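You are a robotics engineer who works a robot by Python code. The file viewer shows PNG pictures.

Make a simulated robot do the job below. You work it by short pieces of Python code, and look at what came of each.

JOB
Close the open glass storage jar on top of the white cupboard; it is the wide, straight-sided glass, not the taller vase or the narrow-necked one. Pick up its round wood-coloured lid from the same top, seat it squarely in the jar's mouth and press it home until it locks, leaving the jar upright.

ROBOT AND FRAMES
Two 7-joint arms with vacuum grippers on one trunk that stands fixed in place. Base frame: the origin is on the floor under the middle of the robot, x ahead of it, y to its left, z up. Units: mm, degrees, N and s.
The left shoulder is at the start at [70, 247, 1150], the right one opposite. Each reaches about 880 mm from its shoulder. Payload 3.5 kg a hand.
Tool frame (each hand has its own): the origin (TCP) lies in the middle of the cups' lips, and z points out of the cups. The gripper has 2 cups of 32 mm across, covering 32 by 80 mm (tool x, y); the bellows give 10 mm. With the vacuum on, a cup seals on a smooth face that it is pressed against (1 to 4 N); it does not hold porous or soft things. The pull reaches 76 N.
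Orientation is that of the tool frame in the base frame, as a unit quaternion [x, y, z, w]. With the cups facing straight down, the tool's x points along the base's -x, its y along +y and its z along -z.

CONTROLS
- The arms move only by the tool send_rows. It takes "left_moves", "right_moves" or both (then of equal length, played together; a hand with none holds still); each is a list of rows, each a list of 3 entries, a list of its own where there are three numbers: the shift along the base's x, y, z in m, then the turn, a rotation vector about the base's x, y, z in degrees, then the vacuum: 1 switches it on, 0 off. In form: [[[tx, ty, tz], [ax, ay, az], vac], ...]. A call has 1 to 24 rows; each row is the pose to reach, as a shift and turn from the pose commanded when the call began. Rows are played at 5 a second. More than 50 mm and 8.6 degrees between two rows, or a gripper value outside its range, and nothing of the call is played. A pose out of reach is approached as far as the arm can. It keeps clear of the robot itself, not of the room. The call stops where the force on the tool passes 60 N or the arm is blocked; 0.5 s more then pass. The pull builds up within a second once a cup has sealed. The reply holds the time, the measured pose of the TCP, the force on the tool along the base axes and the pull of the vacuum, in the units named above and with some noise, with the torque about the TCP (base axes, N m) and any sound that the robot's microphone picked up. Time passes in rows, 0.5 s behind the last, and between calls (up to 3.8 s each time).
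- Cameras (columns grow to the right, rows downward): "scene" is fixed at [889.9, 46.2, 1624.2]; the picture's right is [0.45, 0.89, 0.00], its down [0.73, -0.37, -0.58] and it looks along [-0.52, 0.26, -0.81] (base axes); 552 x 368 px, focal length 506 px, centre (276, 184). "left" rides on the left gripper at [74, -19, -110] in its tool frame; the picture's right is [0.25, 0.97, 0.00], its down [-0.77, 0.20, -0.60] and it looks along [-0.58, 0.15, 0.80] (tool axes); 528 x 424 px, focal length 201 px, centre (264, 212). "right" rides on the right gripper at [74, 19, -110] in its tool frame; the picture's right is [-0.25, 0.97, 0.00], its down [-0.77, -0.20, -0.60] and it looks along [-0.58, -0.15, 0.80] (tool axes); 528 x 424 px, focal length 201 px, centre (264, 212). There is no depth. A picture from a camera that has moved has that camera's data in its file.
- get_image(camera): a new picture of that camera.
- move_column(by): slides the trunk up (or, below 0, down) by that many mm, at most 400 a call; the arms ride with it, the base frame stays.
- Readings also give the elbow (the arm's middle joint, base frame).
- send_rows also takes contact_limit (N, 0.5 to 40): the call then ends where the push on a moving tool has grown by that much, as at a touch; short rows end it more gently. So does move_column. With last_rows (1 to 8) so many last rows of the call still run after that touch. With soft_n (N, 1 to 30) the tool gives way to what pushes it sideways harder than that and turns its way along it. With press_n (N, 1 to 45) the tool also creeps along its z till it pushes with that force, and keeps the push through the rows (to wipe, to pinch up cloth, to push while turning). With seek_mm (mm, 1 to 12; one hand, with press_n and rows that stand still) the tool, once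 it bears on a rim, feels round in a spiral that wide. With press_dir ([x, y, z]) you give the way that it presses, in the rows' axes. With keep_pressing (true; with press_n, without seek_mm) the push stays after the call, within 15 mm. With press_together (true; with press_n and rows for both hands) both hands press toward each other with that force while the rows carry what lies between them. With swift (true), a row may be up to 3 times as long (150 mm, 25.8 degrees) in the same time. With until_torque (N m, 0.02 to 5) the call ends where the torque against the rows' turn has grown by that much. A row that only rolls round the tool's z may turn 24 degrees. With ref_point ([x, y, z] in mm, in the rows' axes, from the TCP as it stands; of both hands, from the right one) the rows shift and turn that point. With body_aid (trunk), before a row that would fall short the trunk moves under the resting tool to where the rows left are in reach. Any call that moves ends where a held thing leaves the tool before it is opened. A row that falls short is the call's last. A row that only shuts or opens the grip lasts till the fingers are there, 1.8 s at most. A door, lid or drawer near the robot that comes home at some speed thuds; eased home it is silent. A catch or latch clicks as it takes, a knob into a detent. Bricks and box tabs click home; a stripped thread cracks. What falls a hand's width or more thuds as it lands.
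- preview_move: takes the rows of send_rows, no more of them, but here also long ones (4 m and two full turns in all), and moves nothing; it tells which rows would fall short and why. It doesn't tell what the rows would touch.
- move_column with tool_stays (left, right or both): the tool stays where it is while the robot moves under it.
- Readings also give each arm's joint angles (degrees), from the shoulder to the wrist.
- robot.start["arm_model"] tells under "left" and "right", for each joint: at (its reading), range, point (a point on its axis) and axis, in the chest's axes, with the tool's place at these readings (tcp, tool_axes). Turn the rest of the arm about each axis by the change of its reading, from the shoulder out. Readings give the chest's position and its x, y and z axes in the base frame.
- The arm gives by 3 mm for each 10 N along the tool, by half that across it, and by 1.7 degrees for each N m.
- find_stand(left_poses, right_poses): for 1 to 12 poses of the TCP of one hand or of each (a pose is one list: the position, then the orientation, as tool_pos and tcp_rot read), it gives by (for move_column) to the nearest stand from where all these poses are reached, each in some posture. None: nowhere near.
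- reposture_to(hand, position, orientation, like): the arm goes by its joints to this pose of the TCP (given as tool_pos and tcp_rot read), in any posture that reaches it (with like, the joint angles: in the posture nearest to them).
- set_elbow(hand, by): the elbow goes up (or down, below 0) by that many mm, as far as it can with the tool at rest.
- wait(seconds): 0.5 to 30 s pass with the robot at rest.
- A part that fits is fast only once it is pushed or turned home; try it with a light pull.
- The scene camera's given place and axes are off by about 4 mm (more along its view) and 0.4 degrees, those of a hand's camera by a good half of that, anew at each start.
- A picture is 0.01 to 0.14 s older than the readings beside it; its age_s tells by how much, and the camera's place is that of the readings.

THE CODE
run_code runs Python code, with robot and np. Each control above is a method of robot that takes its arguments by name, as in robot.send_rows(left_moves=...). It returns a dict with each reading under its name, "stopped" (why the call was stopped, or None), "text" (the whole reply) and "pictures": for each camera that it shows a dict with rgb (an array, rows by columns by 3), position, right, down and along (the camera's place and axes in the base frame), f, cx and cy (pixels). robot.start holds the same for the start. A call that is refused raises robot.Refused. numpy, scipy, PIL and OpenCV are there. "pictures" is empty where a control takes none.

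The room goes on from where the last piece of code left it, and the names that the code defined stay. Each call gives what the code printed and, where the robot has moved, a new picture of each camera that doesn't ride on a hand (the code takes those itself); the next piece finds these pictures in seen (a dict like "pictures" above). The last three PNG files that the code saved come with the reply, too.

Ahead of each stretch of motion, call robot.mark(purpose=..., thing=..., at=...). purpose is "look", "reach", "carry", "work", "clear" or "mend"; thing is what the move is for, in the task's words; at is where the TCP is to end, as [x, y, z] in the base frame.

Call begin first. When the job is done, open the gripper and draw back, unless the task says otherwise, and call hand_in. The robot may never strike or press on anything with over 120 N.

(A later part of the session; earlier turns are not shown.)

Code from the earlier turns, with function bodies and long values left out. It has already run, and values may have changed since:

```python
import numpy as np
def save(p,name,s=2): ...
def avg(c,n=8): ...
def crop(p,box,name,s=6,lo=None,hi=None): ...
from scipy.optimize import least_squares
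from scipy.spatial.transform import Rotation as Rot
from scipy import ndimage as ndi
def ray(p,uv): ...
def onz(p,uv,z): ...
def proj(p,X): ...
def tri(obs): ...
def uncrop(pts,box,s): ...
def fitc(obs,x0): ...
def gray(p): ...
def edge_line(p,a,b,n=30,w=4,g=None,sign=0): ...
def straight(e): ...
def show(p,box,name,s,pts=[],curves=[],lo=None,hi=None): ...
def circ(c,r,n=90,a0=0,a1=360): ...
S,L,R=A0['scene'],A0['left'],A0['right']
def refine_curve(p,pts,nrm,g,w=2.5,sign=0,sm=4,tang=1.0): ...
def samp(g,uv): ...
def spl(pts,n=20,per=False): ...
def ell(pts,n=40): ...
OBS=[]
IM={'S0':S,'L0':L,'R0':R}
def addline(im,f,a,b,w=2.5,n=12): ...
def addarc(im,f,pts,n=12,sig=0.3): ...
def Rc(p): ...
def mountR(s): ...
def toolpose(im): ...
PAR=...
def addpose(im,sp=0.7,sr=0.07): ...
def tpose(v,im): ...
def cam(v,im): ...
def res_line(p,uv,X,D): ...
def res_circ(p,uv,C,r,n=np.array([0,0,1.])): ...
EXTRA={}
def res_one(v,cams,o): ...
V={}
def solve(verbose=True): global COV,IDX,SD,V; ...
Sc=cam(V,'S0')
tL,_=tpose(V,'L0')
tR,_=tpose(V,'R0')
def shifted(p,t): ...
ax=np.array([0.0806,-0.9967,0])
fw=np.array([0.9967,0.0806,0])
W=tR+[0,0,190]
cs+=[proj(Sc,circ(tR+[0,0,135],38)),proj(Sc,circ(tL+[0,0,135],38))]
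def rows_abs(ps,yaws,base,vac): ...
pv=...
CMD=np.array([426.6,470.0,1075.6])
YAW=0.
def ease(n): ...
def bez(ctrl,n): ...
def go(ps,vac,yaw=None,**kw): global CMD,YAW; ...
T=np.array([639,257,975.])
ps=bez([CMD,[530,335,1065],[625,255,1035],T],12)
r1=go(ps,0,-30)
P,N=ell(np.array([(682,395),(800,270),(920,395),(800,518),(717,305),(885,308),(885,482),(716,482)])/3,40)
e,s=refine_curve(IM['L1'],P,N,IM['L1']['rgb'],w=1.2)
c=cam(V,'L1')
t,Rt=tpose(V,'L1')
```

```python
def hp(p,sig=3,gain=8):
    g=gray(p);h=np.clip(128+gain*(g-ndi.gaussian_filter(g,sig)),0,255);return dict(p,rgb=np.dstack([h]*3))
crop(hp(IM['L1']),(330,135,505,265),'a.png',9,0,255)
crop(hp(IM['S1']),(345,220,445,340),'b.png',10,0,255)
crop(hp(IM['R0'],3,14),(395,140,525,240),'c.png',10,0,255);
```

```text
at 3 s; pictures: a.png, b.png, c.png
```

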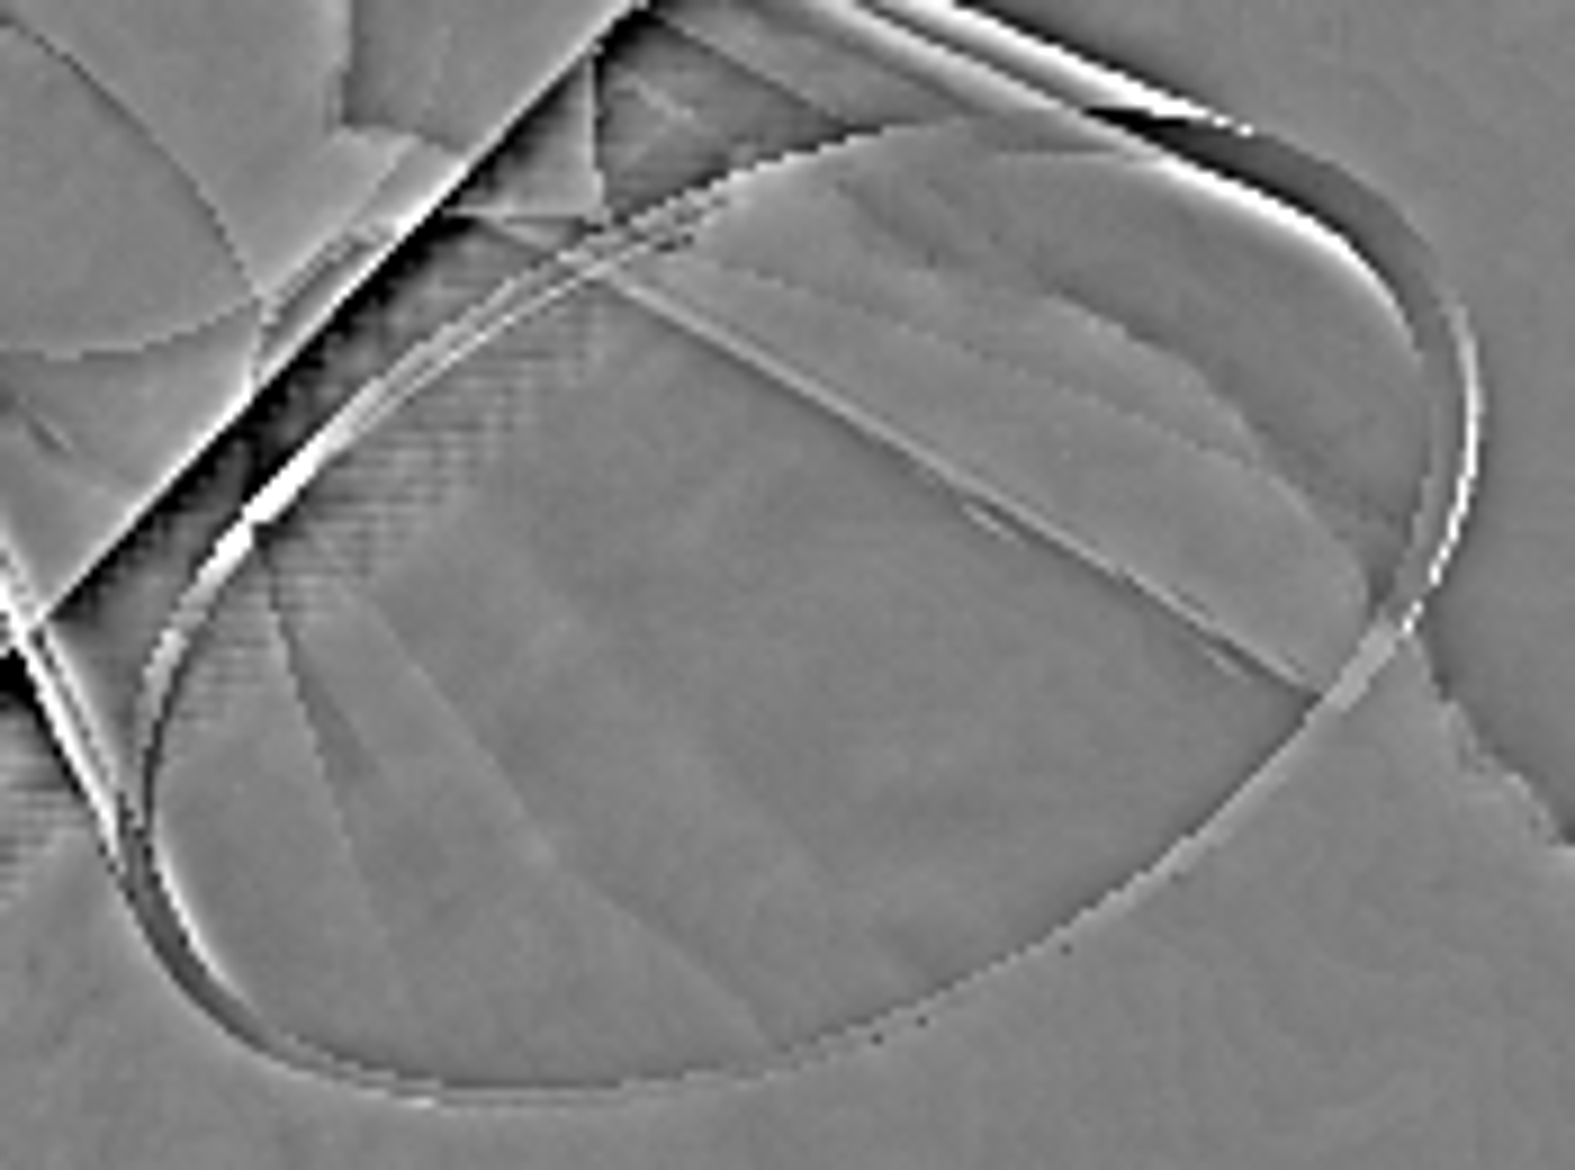

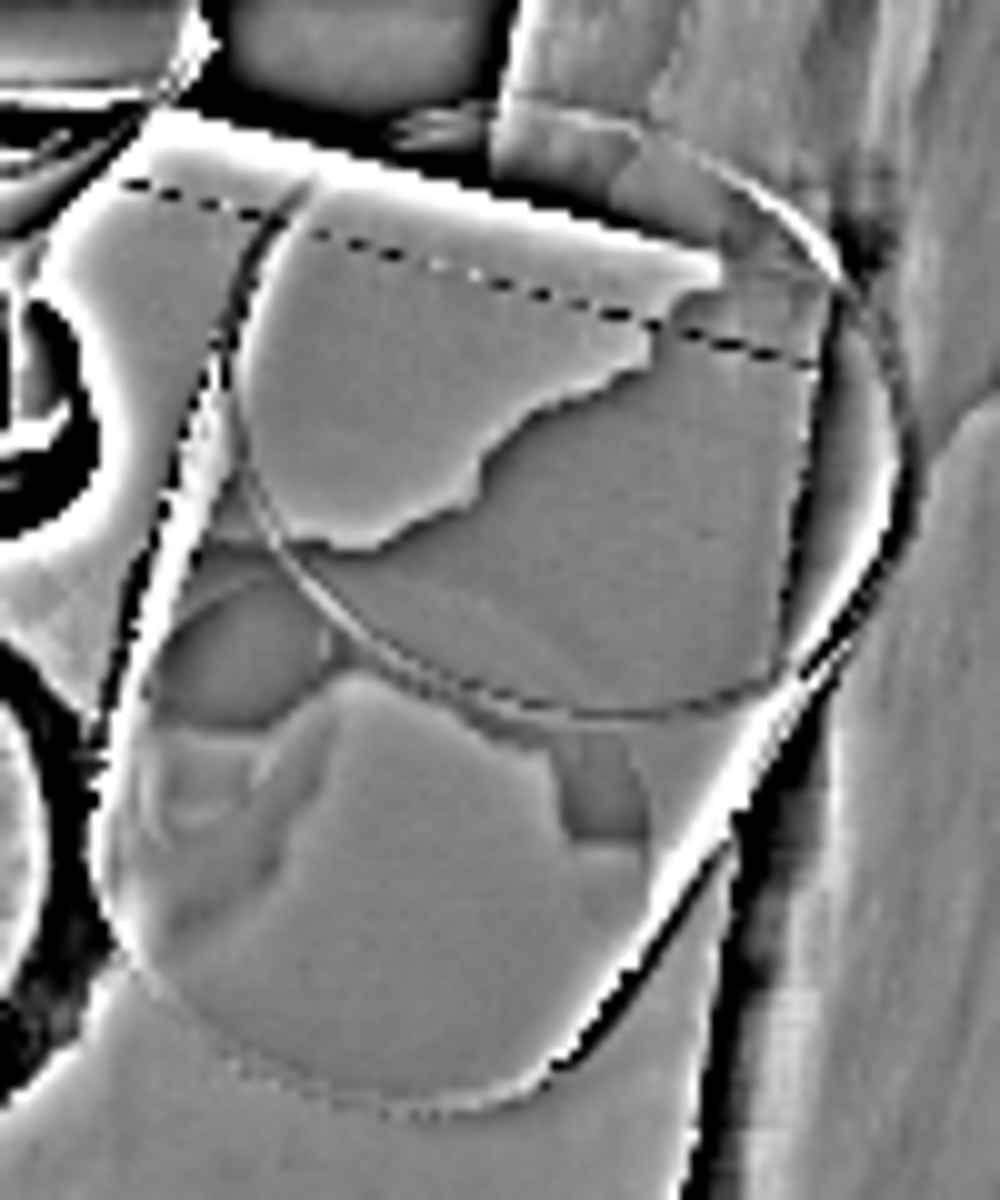

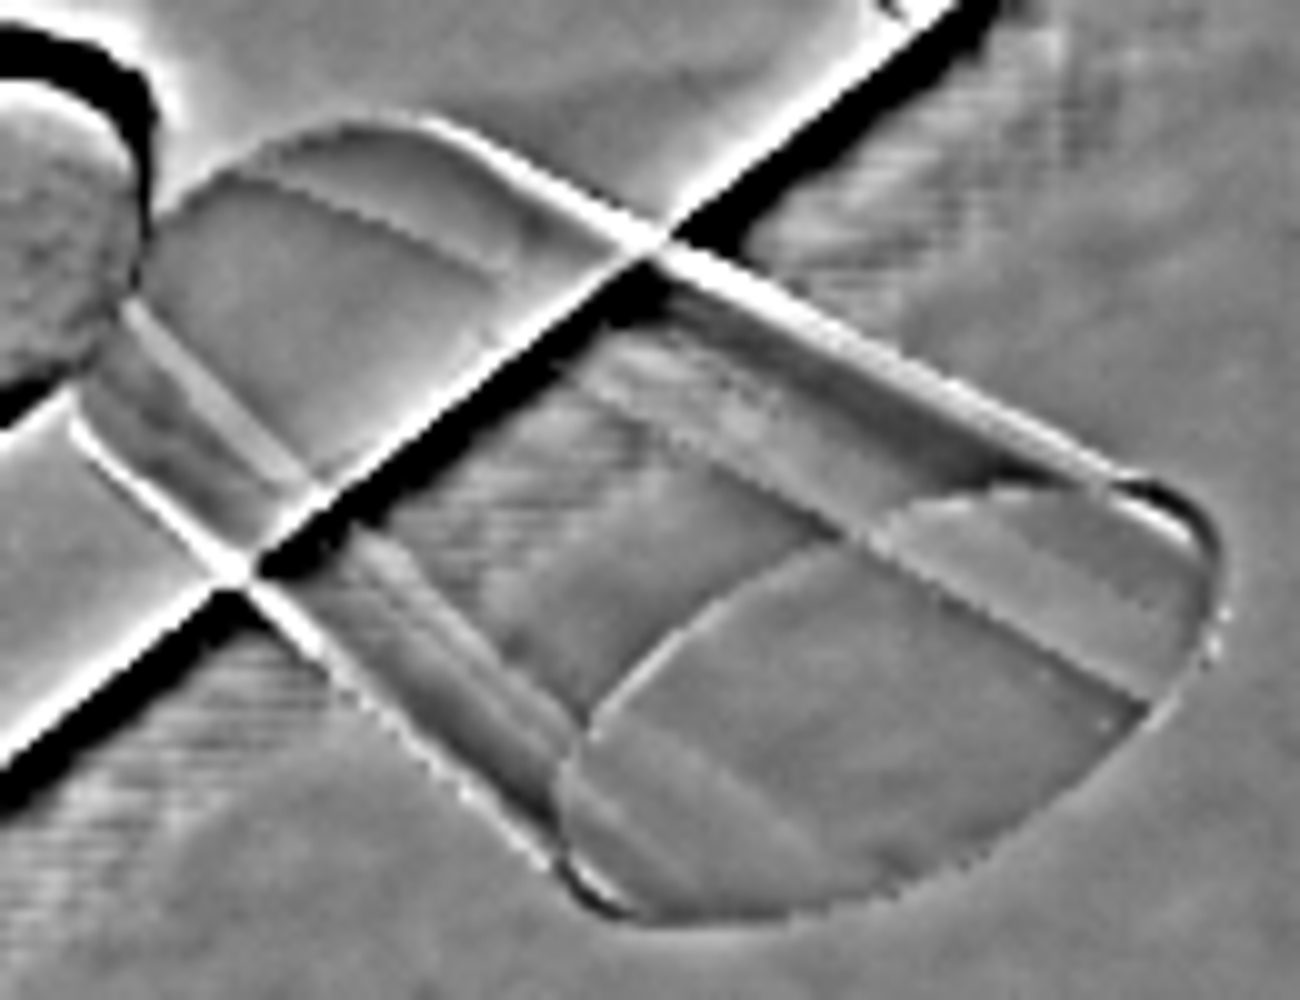

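```python
OBS=[o for o in OBS if o[1]!='rim']
PAR['wallt']=(np.array([2.5]),[2]);PAR['jr']=(np.array([49.5]),[2])
EXTRA['rimin']=lambda v,p,uv,f:res_circ(p,uv,v['rim'][:3],v['rim'][3]-v['wallt'][0])
def sil(v,p,uv,f):
    C=v['rim'][:3];d=C[:2]-p['position'][:2];D=np.linalg.norm(d);a=np.arctan2(d[1],d[0]);out=[]
    for s in(-1,1):
        b=a+s*np.arcsin(v['jr'][0]/D);out.append(res_line(p,uv,p['position']+np.array([np.cos(b),np.sin(b),0])*100,np.array([0,0,1.])))
    return out[0] if abs(out[0]).mean()<abs(out[1]).mean() else out[1]
EXTRA['sil']=sil
OBS.append(('L1','rim',uncrop([(1100,108),(1200,119),(1330,161),(1410,225),(1465,315),(1483,420),(1465,530),(1410,636),(1350,708),(1180,872),(1066,944),(920,1018),(878,1036),(600,1103),(425,1107),(270,1058),(175,980),(124,880),(146,665),(200,568),(285,463),(375,382),(490,298),(620,220),(740,168),(850,133)],(330,135),9),0.6))
OBS.append(('L1','rimin',uncrop([(1345,240),(1400,305),(1428,400),(1420,510),(1375,620),(1322,694),(1240,788),(1130,882),(1000,964),(850,1030),(700,1070),(520,1084),(350,1062),(240,1005),(180,925),(152,830),(166,710),(215,600),(330,462),(450,360),(560,293),(690,230),(1020,155),(1140,157)],(330,135),9),0.7))
OBS.append(('S1','rim',uncrop([(265,228),(226,320),(540,98),(650,128),(760,185),(835,260),(903,370),(920,470),(897,570),(760,695),(620,722),(480,706),(360,648),(270,550)],(345,220),10),0.6))
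OBS.append(('R0','rim',uncrop([(1150,480),(1205,510),(1226,570),(1212,650),(1155,722),(1000,850),(860,910),(700,932),(610,915),(553,800),(590,715),(700,610),(830,540),(1000,485)],(395,140),10),0.6))
OBS.append(('R0','sil',uncrop([(520,155),(800,283),(1000,395),(120,485),(400,735),(520,850)],(395,140),10),0.8))
OBS.append(('L1','sil',uncrop([(965,3),(1180,102),(25,672),(95,825)],(330,135),9),0.8))
addarc('S1',('cup','L1',-1),uncrop([(158,325),(143,370),(165,425),(235,461),(295,445)],(280,215),8))
addarc('S1',('cup','L1',1),uncrop([(525,471),(570,452),(597,410),(597,370)],(280,215),8),n=8)
solve()
print(tpose(V,'L1')[0])
```

```text
S [ 1.78  0.06 -1.19 -0.55  0.23  0.28] [1.31 1.15 2.43 0.07 0.09 0.08]
L [-0.85  0.72  1.04 -0.04 -0.17 -0.01] [0.19 0.44 0.71 0.08 0.08 0.07]
R [ 2.92 -0.6  -3.37  0.02  0.08 -0.13] [0.24 0.46 0.77 0.09 0.09 0.08]
f [ 0.    -0.002 -0.001] [0. 0. 0.]
cupb [800.43  45.07 100.73 377.8  797.41 900.62 798.4   -2.4 ] [1.15 0.08 1.04 0.85 0.88 2.78 1.51 0.54]
lid [640.94 259.59 824.61  49.42] [0.73 0.65 1.11 0.15]
rim [683.44 358.6  964.65  49.93] [0.78 0.65 0.95 0.18]
cup [24.07 16.28  0.07] [0.08 0.07 0.66]
pL0 [-0.51 -0.09 -0.56  0.   -0.02 -0.  ] [0.59 0.63 0.55 0.06 0.06 0.06]
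pR0 [ 2.01 -0.27  0.12  0.    0.   -0.04] [0.79 1.01 0.79 0.07 0.07 0.06]
pL1 [ 0.06  0.22  1.07 -0.01  0.05  0.01] [0.68 0.63 0.61 0.06 0.06 0.06]
wallt [2.99] [0.14]
jr [48.67] [0.42]
[('S0', 'side', -0.04, 0.06), ('S0', 'front', 0.04, 0.09), ('S0', 'back', 0.01, 0.14), ('L0', 'side', -0.01, 0.1), ('L0', 'front', -0.0, 0.03), ('L0', 'back', 0.03, 0.04), ('L0', 'far', -0.01, 0.06), ('L0', 'vback', -0.02, 0.17), ('R0', 'side', -0.05, 0.13), ('R0', 'back', 0.03, 0.03), ('R0', 'back', -0.02, 0.03), ('R0', 'front', -0.01, 0.05), ('S0', ('cup', 'R0', -1), 0.05, 0.15), ('S0', ('cup', 'R0', 1), 0.11, 0.17), ('S0', ('cup', 'L0', -1), 0.03, 0.1), ('S0', ('cup', 'L0', 1), -0.03, 0.14), ('L0', ('cup', 'L0', -1), 0.0, 0.19), ('L0', ('cup', 'L0', 1), 0.01, 0.11), ('R0', ('cup', 'R0', -1), 0.05, 0.12), ('R0', ('cup', 'R0', 1), -0.09, 0.09), ('S0', 'lid', -0.08, 0.36), ('L0', 'lid', -0.18, 0.31), ('R0', 'lid', -0.12, 0.22), ('L0', 'wall', -0.0, 0.06), ('L1', 'side', 0.04, 0.09), ('L1', 'back', -0.02, 0.07), ('L1', 'front', -0.01, 0.1), ('L1', 'front', -0.01, 0.15), ('L1', 'far', 0.0, 0.06), ('L1', 'lid', 0.18, 0.46), ('L1', 'rim', 0.04, 0.34), ('L1', 'rimin', -0.01, 0.24), ('S1', 'rim', -0.1, 0.43), ('R0', 'rim', -0.04, 0.39), ('R0', 'sil', 26.61, 28.45), ('L1', 'sil', 56.23, 58.29), ('S1', ('cup', 'L1', -1), -0.03, 0.09), ('S1', ('cup', 'L1', 1), -0.09, 0.11)]
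1071.2947257540684
[639.86245276 257.8784523  972.88598807]
at 3 s; pictures: none, as the robot has not moved
```

```python
def sil(v,p,uv,f):
    C=v['rim'][:3];d=C[:2]-p['position'][:2];D=np.linalg.norm(d);a=np.arctan2(d[1],d[0]);out=[]
    for s in(-1,1):
        b=a+s*np.arcsin(v['jr'][0]/D);out.append(res_line(p,uv,p['position']+np.array([np.cos(b),np.sin(b),0])*100,np.array([0,0,1.])))
    return np.where(abs(out[0])<abs(out[1]),out[0],out[1])
EXTRA['sil']=sil
solve(False)
for k in ['cupb','lid','rim','jr','wallt','pL1']: print(k,V[k].round(2))
print(tpose(V,'L1')[0],CMD)
print([res_one(V,{o[0]:cam(V,o[0])},o).round(1) for o in OBS if o[1]=='sil'])
AM=robot.start['arm_model']['left']
def fk(q,chest=np.array([0,1.1,1149.3])):
    pts=np.array(AM['point']+[AM['tcp']],float);ax=np.array(AM['axis'],float)
    for i in range(7):
        M=Rot.from_rotvec(ax[i]/np.linalg.norm(ax[i])*np.radians(q[i]-AM['at'][i])).as_matrix()
        pts[i+1:]=(pts[i+1:]-pts[i])@M.T+pts[i];ax[i+1:]=ax[i+1:]@M.T
    return pts+chest,ax
print(fk(r1['left_joint angles']))
crop(IM['S1'],(230,0,450,290),'a.png',4,0,220);
```

```text
cupb [800.36  45.08 100.92 377.94 797.62 901.36 799.54  -2.54]
lid [641.15 259.64 824.64  49.42]
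rim [683.46 358.71 964.7   49.96]
jr [49.87]
wallt [2.98]
pL1 [0.08 0.3  1.07 0.   0.03 0.02]
[639.87796921 257.96430054 972.88820113] [639. 257. 975.]
[array([ 0.1, -1.4, -0.7, -0.2, -0.3,  0.2]), array([-0.1,  0.5,  0. ,  0. ])]
(array([[  69.8       ,  175.2       , 1149.4       ],
       [  69.79754415,  247.69999996, 1149.40042861],
       [ 157.0273883 ,  224.46021101, 1207.32655829],
       [ 377.97835161,  185.82624706, 1322.14440814],
       [ 592.66557468,  284.35690148, 1218.31610568],
       [ 640.11369517,  258.88632122, 1162.37269318],
       [ 639.97137139,  258.9214389 , 1107.37288854],
       [ 639.62268817,  259.00312025,  972.37336354]]), array([[ 0.        , -1.        , -0.0001    ],
       [-0.55351149, -0.00012367,  0.8328317 ],
       [-0.81311998,  0.21645769, -0.54037686],
       [-0.12862714,  0.83859067,  0.5294157 ],
       [ 0.63578015, -0.33995145,  0.6930107 ],
       [-0.47206348, -0.88156371,  0.00055868],
       [ 0.00244633, -0.00064199,  0.99999681]]))
at 3 s; pictures: a.png
```

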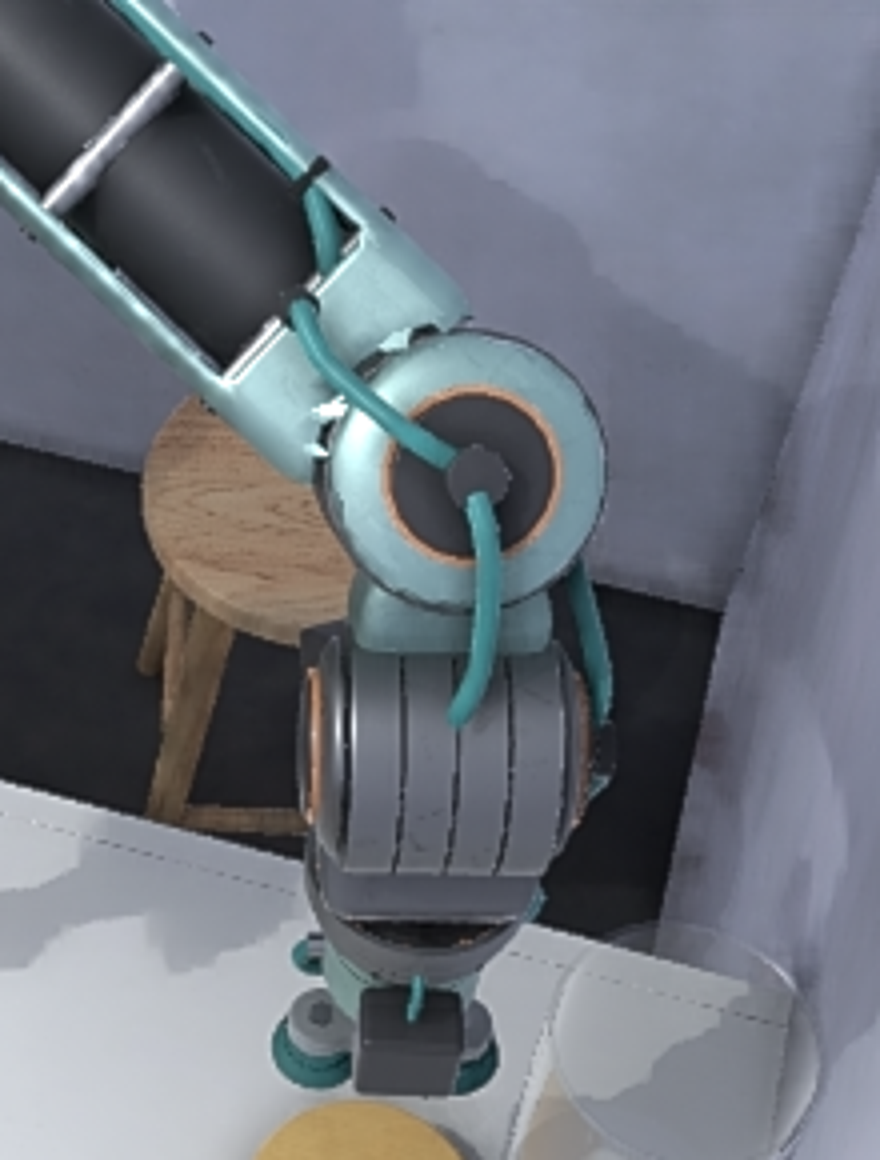

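```python
robot.mark(purpose='reach',thing='round wood-coloured lid',at=[641.2,259.6,822.0])
r=go(bez([CMD,[640.3,258.7,900],[640.3,258.7,835]],7),0)
IM['L2']=avg('left',6);IM['S2']=avg('scene',6)
t=toolpose('L2')[0]+V['pL1'][:3];print(t)
d=np.clip(V['lid'][:2]-t[:2],-2,2);print(d)
c0=CMD.copy()
r2=go([c0+[d[0],d[1],-k] for k in (4,7,9.5,12,14,16)],1,contact_limit=5)
IM['L3']=avg('left',10);print(toolpose('L3')[0])
crop(IM['L3'],(0,0,528,424),'a.png',2,0,230);
```

```text
time_s: 4.9
left_tool_pos: [639.4, 256.6, 834.0]
left_tcp_rot: [0.258, 0.966, 0.0, -0.001]
left_contact_force: [-0.4, -0.2, 0.4]
left_torque: [0.0, 0.0, -0.04]
left_pull: 0.0
left_joint angles: [108.4, -13.1, -31.7, 71.7, -41.5, -32.3, -3.5]
left_elbow: [414.3, 182.1, 1235.6]
left joints allow a turn about the tool's z of: [190.0, -250.0]
trunk travel left (down, up): [-646.0, 194.0]
chest position: [-0.1, 1.0, 1148.9]
chest axes: [[1.0, 0.0, -0.0001], [0.0, 1.0, 0.0], [0.0001, 0.0, 1.0]]
[640.19752193 259.01258573 834.56240509]
[0.95482614 0.62384269]
time_s: 6.5
left_tool_pos: [640.9, 258.8, 825.1]
left_tcp_rot: [0.258, 0.966, 0.0, -0.001]
left_contact_force: [-0.1, 0.5, 0.9]
left_torque: [0.0, -0.02, 0.0]
left_pull: 75.8
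left_joint angles: [107.2, -12.5, -31.6, 70.4, -41.0, -32.3, -3.5]
left_elbow: [411.0, 185.4, 1226.2]
left joints allow a turn about the tool's z of: [190.0, -250.0]
trunk travel left (down, up): [-646.0, 194.0]
chest position: [-0.4, 0.8, 1148.9]
chest axes: [[1.0, 0.0, 0.0001], [0.0, 1.0, 0.0001], [-0.0001, -0.0001, 1.0]]
stopped in row 5 (left hand): the force on the tool changed by as much as was asked; the commanded pose now lies on the row's line, as far along as the tool got
[641.21435935 259.61410003 826.00029274]
at 6 s; pictures: scene, a.png
```

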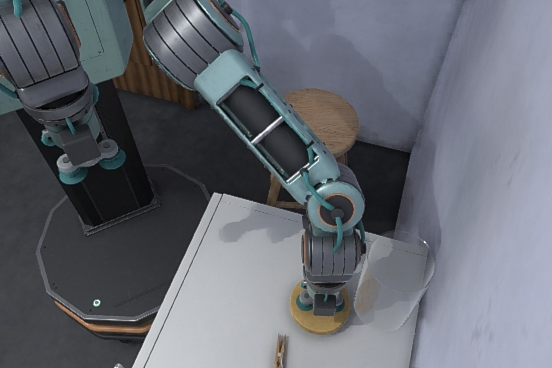

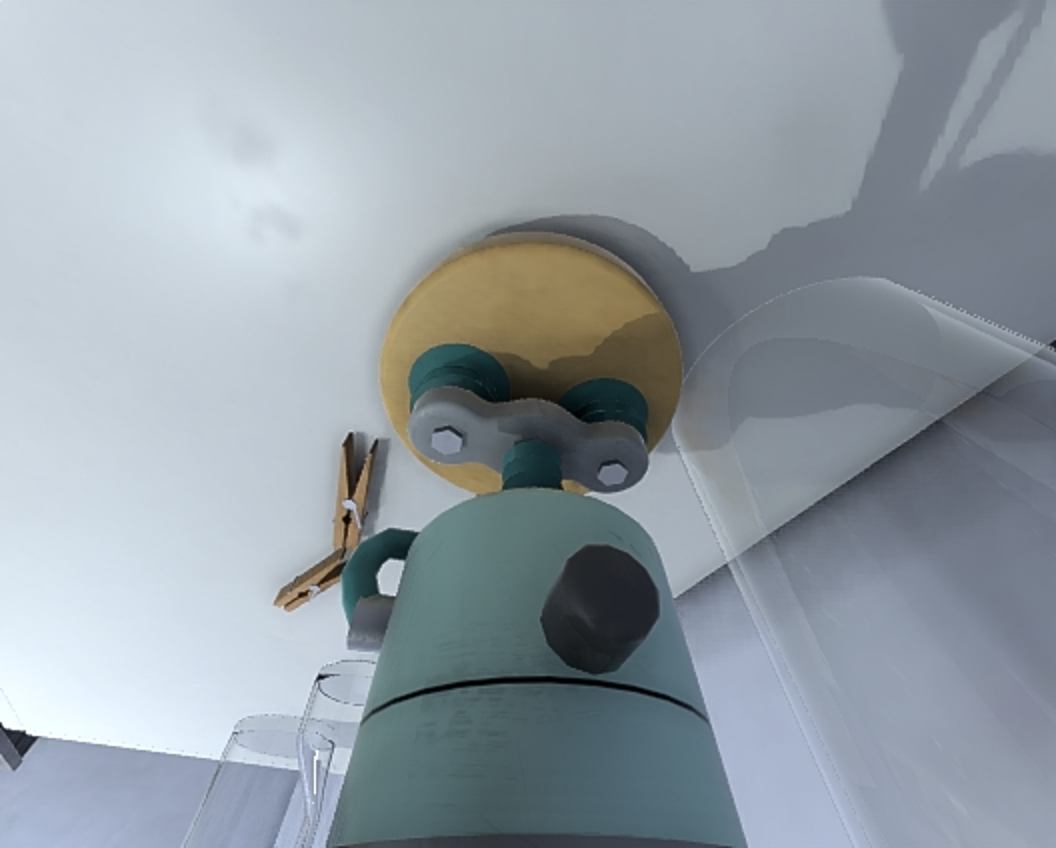

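```python
CMD=np.array([641.25,259.3,826.5])
def addfix(im):
    V['p'+im]=V['pL1'].copy()
addfix('L3');c=cam(V,'L3');t,Rt=tpose(V,'L3');print(t)
def lid_edges(im,C,r,w=3,n=72):
    c=cam(V,im);X=circ(C,r,n);P=proj(c,X);T_=np.roll(P,-1,0)-np.roll(P,1,0);T_/=np.linalg.norm(T_,axis=1,keepdims=True);N=np.c_[T_[:,1],-T_[:,0]]
    N*=np.sign(((P-P.mean(0))*N).sum(1))[:,None]
    a=IM[im]['rgb'];g=(a[...,0]-a[...,2])
    e,s=refine_curve(IM[im],P,N,g,w=w,sign=-1)
    facing=((c['position']-X)[:,:2]*(X-C)[:,:2]).sum(1)>0
    return e,s,facing
e,s,fc=lid_edges('L3',V['lid'][:3],49.5)
ok=(s>12)&~fc
r_=least_squares(lambda x:res_circ(c,e[ok],x[:3],49.5),V['lid'][:3],loss='soft_l1',f_scale=.3);print(r_.x,r_.x-t,r_.fun.round(1))
show(IM['L3'],(180,100,350,260),'a.png',7,pts=[e[ok]],curves=[proj(c,circ(r_.x,49.5)),proj(c,circ(r_.x-[0,0,10],49.5))],lo=0,hi=230)
T=np.array([683.2,358.4,1003.])
ctrl=[CMD,[639,254,880],[612,192,1040],[668,322,1065],T]
pp=bez(ctrl,16);dd=np.linalg.norm(pp[:,:2]-V['rim'][:2],axis=1)-100
print(np.c_[pp,dd,pp[:,2]-25-965,np.linalg.norm(np.diff(np.vstack([CMD,pp]),axis=0),axis=1)].round())
```

```text
[641.2919621  259.91822176 827.07276558]
[640.76541104 259.79244476 825.34712924] [-0.52655106 -0.125777   -1.72563634] [-2.4  0.2  0.2  0.  -0.1 -0.2 -0.2 -0.1 -0.3 -0.1  0.   0.   0.2  0.2  0.2  0.1  0.2 -0.  -0.  -0.  -0.2 -0.2 -0.2 -0.2 -0.1 -0.1 -0.1  0.1  0.1  0.2  0.2
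  0.1  0.2  0.2  0.2  0.2  0.3 -2.1]
[[ 641.  259.  830.    8. -160.    3.]
 [ 640.  257.  839.   10. -151.   10.]
 [ 639.  255.  854.   13. -136.   15.]
 [ 638.  251.  873.   17. -117.   20.]
 [ 636.  247.  896.   21.  -94.   23.]
 [ 635.  245.  922.   24.  -68.   26.]
 [ 635.  245.  949.   23.  -41.   28.]
 [ 637.  250.  977.   18.  -13.   28.]
 [ 642.  261. 1003.    6.   13.   28.]
 [ 650.  280. 1022.  -14.   32.   27.]
 [ 659.  302. 1030.  -38.   40.   26.]
 [ 668.  323. 1029.  -61.   39.   23.]
 [ 675.  340. 1022.  -79.   32.   19.]
 [ 680.  351. 1013.  -91.   23.   15.]
 [ 682.  357. 1006.  -98.   16.   10.]
 [ 683.  358. 1003. -100.   13.    3.]]
at 6 s; pictures: a.png
```

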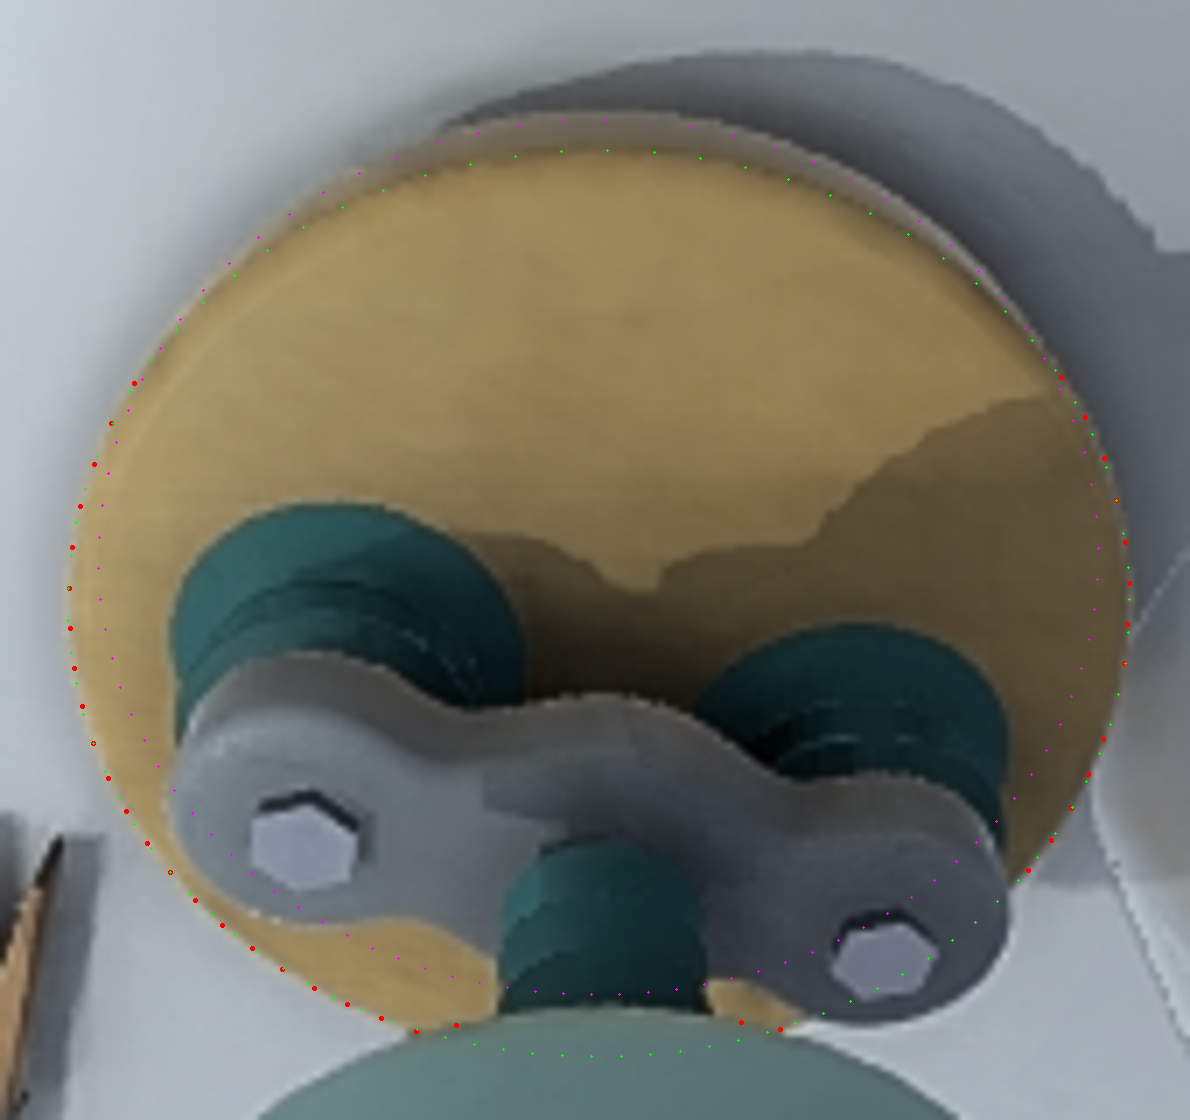

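```python
T=np.array([683.7,358.3,1003.])
pp=bez([CMD,[639,254,880],[612,190,1048],[668,322,1072],T],16)
robot.mark(purpose='carry',thing='round wood-coloured lid',at=[float(x) for x in T])
r4=go(pp,1)
IM['L4']=avg('left',16);IM['S4']=avg('scene',16);IM['R4']=avg('right',16)
addfix('L4');print(tpose(V,'L4')[0])
crop(IM['L4'],(0,0,528,424),'a.png',3,0,230);crop(IM['S4'],(330,190,460,345),'b.png',7,0,230);crop(IM['R4'],(380,120,528,290),'c.png',7,0,230);
```

```text
time_s: 10.2
left_tool_pos: [685.1, 357.1, 1001.4]
left_tcp_rot: [0.258, 0.966, 0.0, -0.001]
left_contact_force: [-0.7, 0.3, -0.9]
left_torque: [0.01, -0.01, 0.01]
left_pull: 75.4
left_joint angles: [118.3, 4.0, -28.1, 53.1, -47.7, -58.8, -4.2]
left_elbow: [394.5, 284.5, 1295.1]
left joints allow a turn about the tool's z of: [200.0, -280.0]
trunk travel left (down, up): [-646.0, 194.0]
chest position: [-0.3, 0.8, 1149.0]
chest axes: [[1.0, 0.0, -0.0001], [0.0, 1.0, 0.0001], [0.0001, -0.0001, 1.0]]
[ 684.47661595  359.38340433 1001.88730717]
at 10 s; pictures: scene, a.png, b.png, c.png
```

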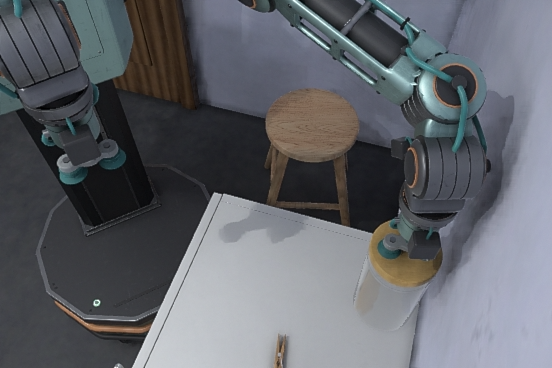

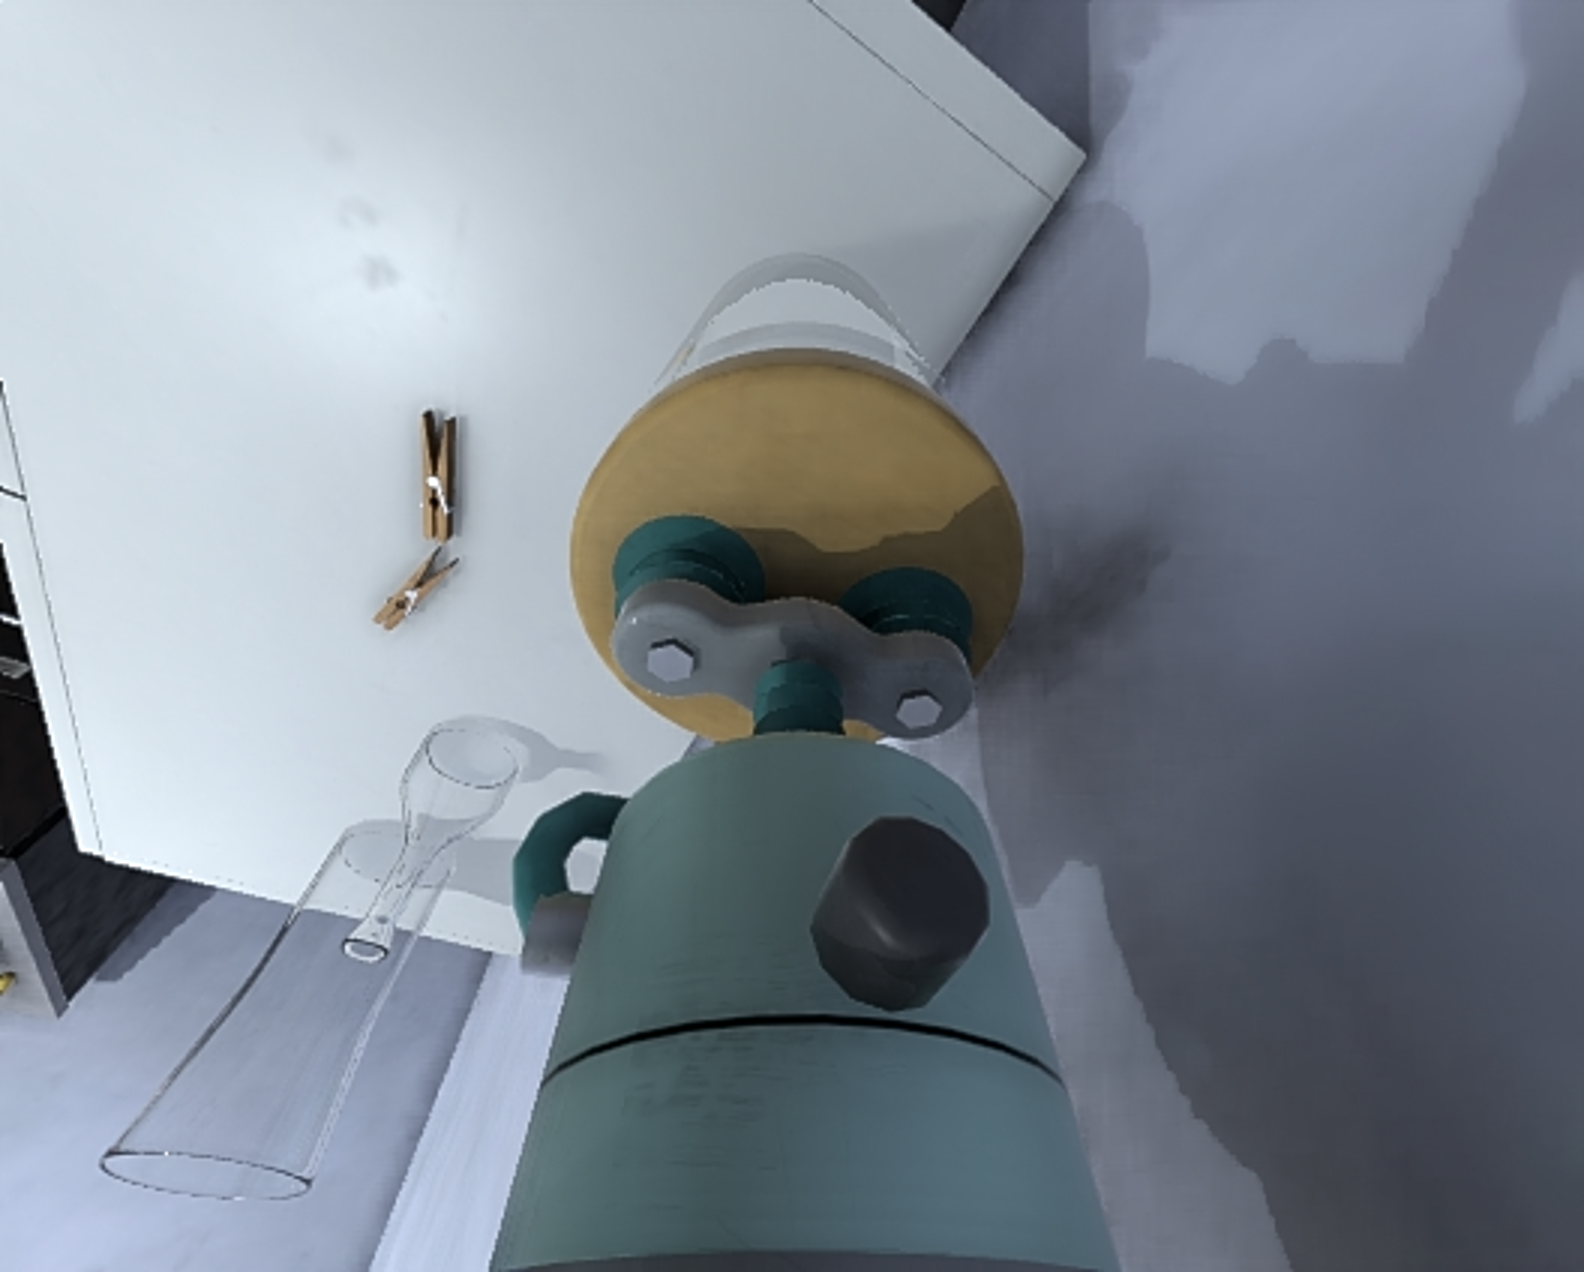

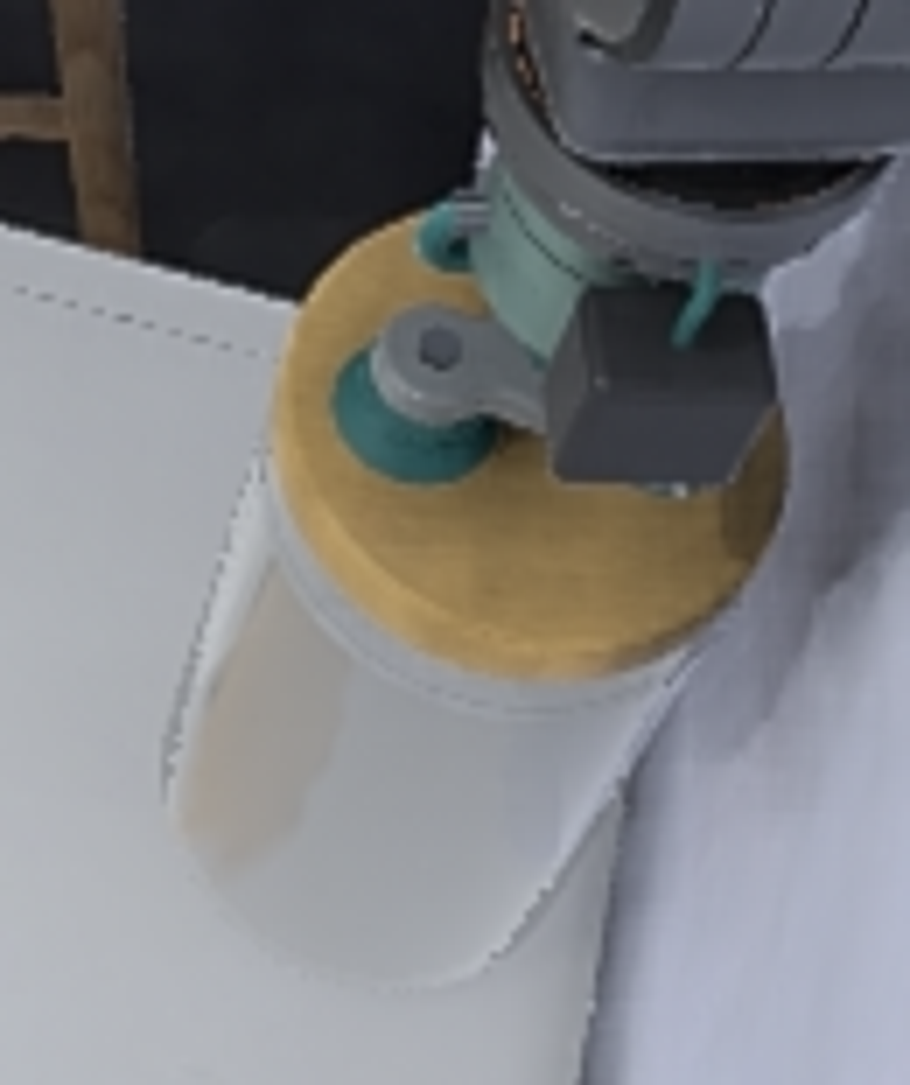

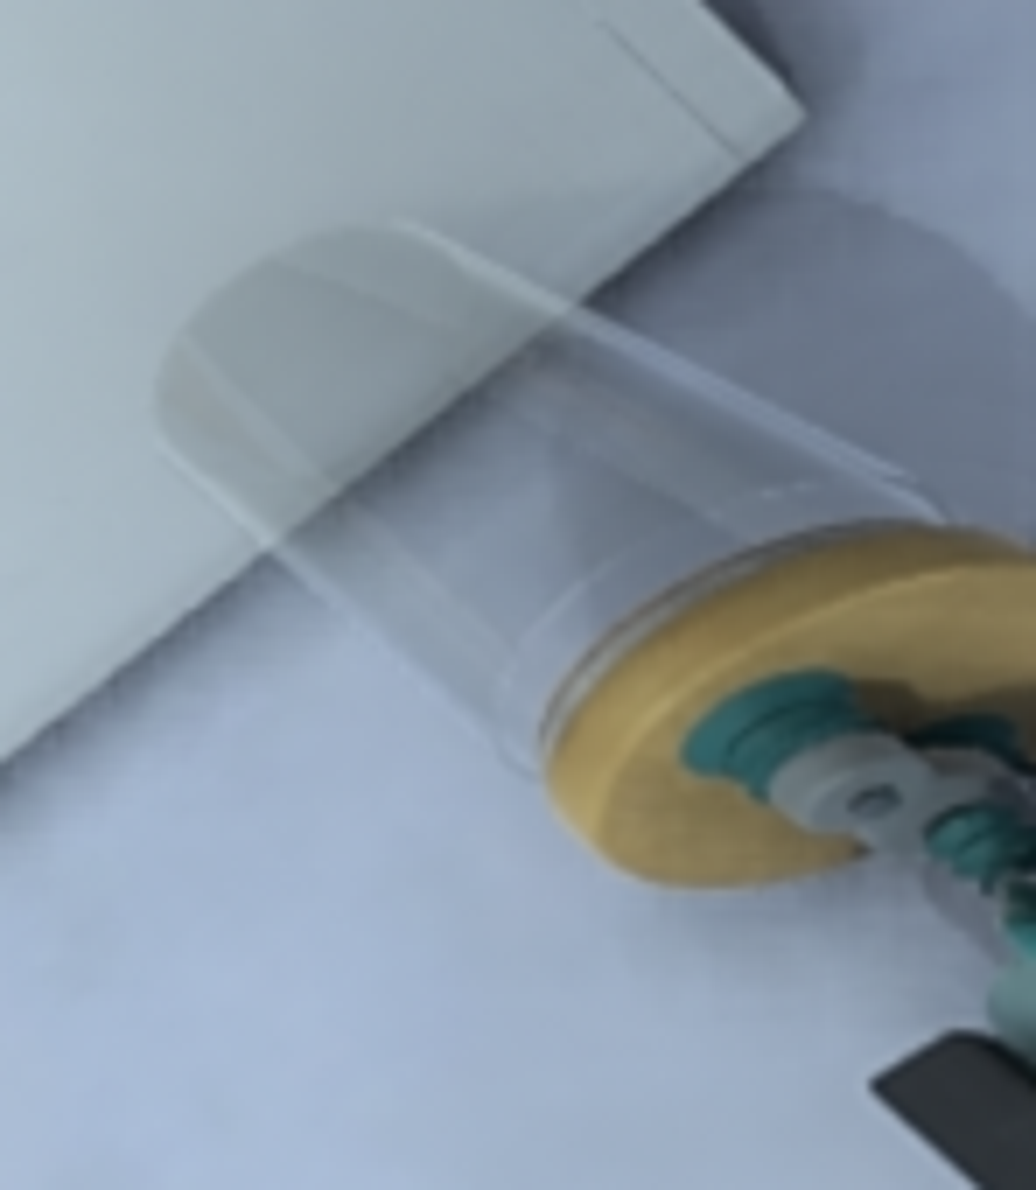

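```python
addpose('L4',1.0,0.1)
IM['R4']=dict(IM['R0'],rgb=IM['R4']['rgb'])
addpose('R4',1.5);V['pR4']=V['pR0'].copy()
addline('R4','side',(368,7),(490,131)); addline('R4','back',(492,139),(464,161),n=5); addline('R4','back',(412,203),(325,274)); addline('R4','front',(347,6),(250,172))
addline('L4','side',(308,3),(358,48));addline('L4','back',(359,56),(318,118));addline('L4','front',(2,196),(25,280));addline('L4','far',(37,288),(92,300))
PAR['lid4']=(np.array([684,359,1000.]),[50]*3);PAR['th']=(np.array([12.]),[5])
EXTRA['lid4']=lambda v,p,uv,f:res_circ(p,uv,v['lid4'],v['lid'][3])
EXTRA['lid4b']=lambda v,p,uv,f:res_circ(p,uv,v['lid4']-[0,0,v['th'][0]],v['lid'][3])
C=tpose(V,'L4')[0]+[-.5,-.1,-1.7]
for im in ['L4','S4','R4']:
    e,s,fc=lid_edges(im,C,49.5,w=2);ok=(s>12)&~fc&(e[:,0]<525)
    ok&=abs(res_circ(cam(V,im),e,C,49.5))<1.5
    OBS.append((im,'lid4',e[ok],0.35))
    if im=='S4':
        e,s,fc=lid_edges(im,C-[0,0,12],49.5,w=2);ok=(s>12)&fc;OBS.append((im,'lid4b',e[ok],0.35))
solve(False)
for k in ['lid','rim','lid4','th','pL4','pR4','pR0']: print(k,V[k].round(2))
print(V['lid4']-V['rim'][:3],tpose(V,'L4')[0])
for im,box,s,n in [('L4',(180,70,350,260),7,'a'),('S4',(330,190,460,345),7,'b'),('R4',(400,140,528,260),8,'c')]:
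    c=cam(V,im)
    show(hp(IM[im],3,5) ,box,n+'.png',s,pts=[o[2] for o in OBS if o[0]==im and o[1] in('lid4','lid4b')],curves=[proj(c,circ(V['rim'][:3],V['rim'][3],120)),proj(c,circ([*V['rim'][:2],801],V['rim'][3],120))],lo=0,hi=255)
```

```text
lid [641.1  259.88 824.61  49.4 ]
rim [683.41 359.02 964.72  50.02]
lid4 [683.36 358.22 999.52]
th [14.13]
pL4 [-0.3  -0.8   0.11  0.06 -0.01  0.08]
pR4 [ 1.74 -0.18 -0.24  0.   -0.01 -0.03]
pR0 [ 1.76 -0.17  0.02  0.01  0.01 -0.02]
[-0.04319858 -0.79688498 34.80326134] [ 684.10277555  358.27906949 1000.92751159]
at 10 s; pictures: a.png, b.png, c.png
```

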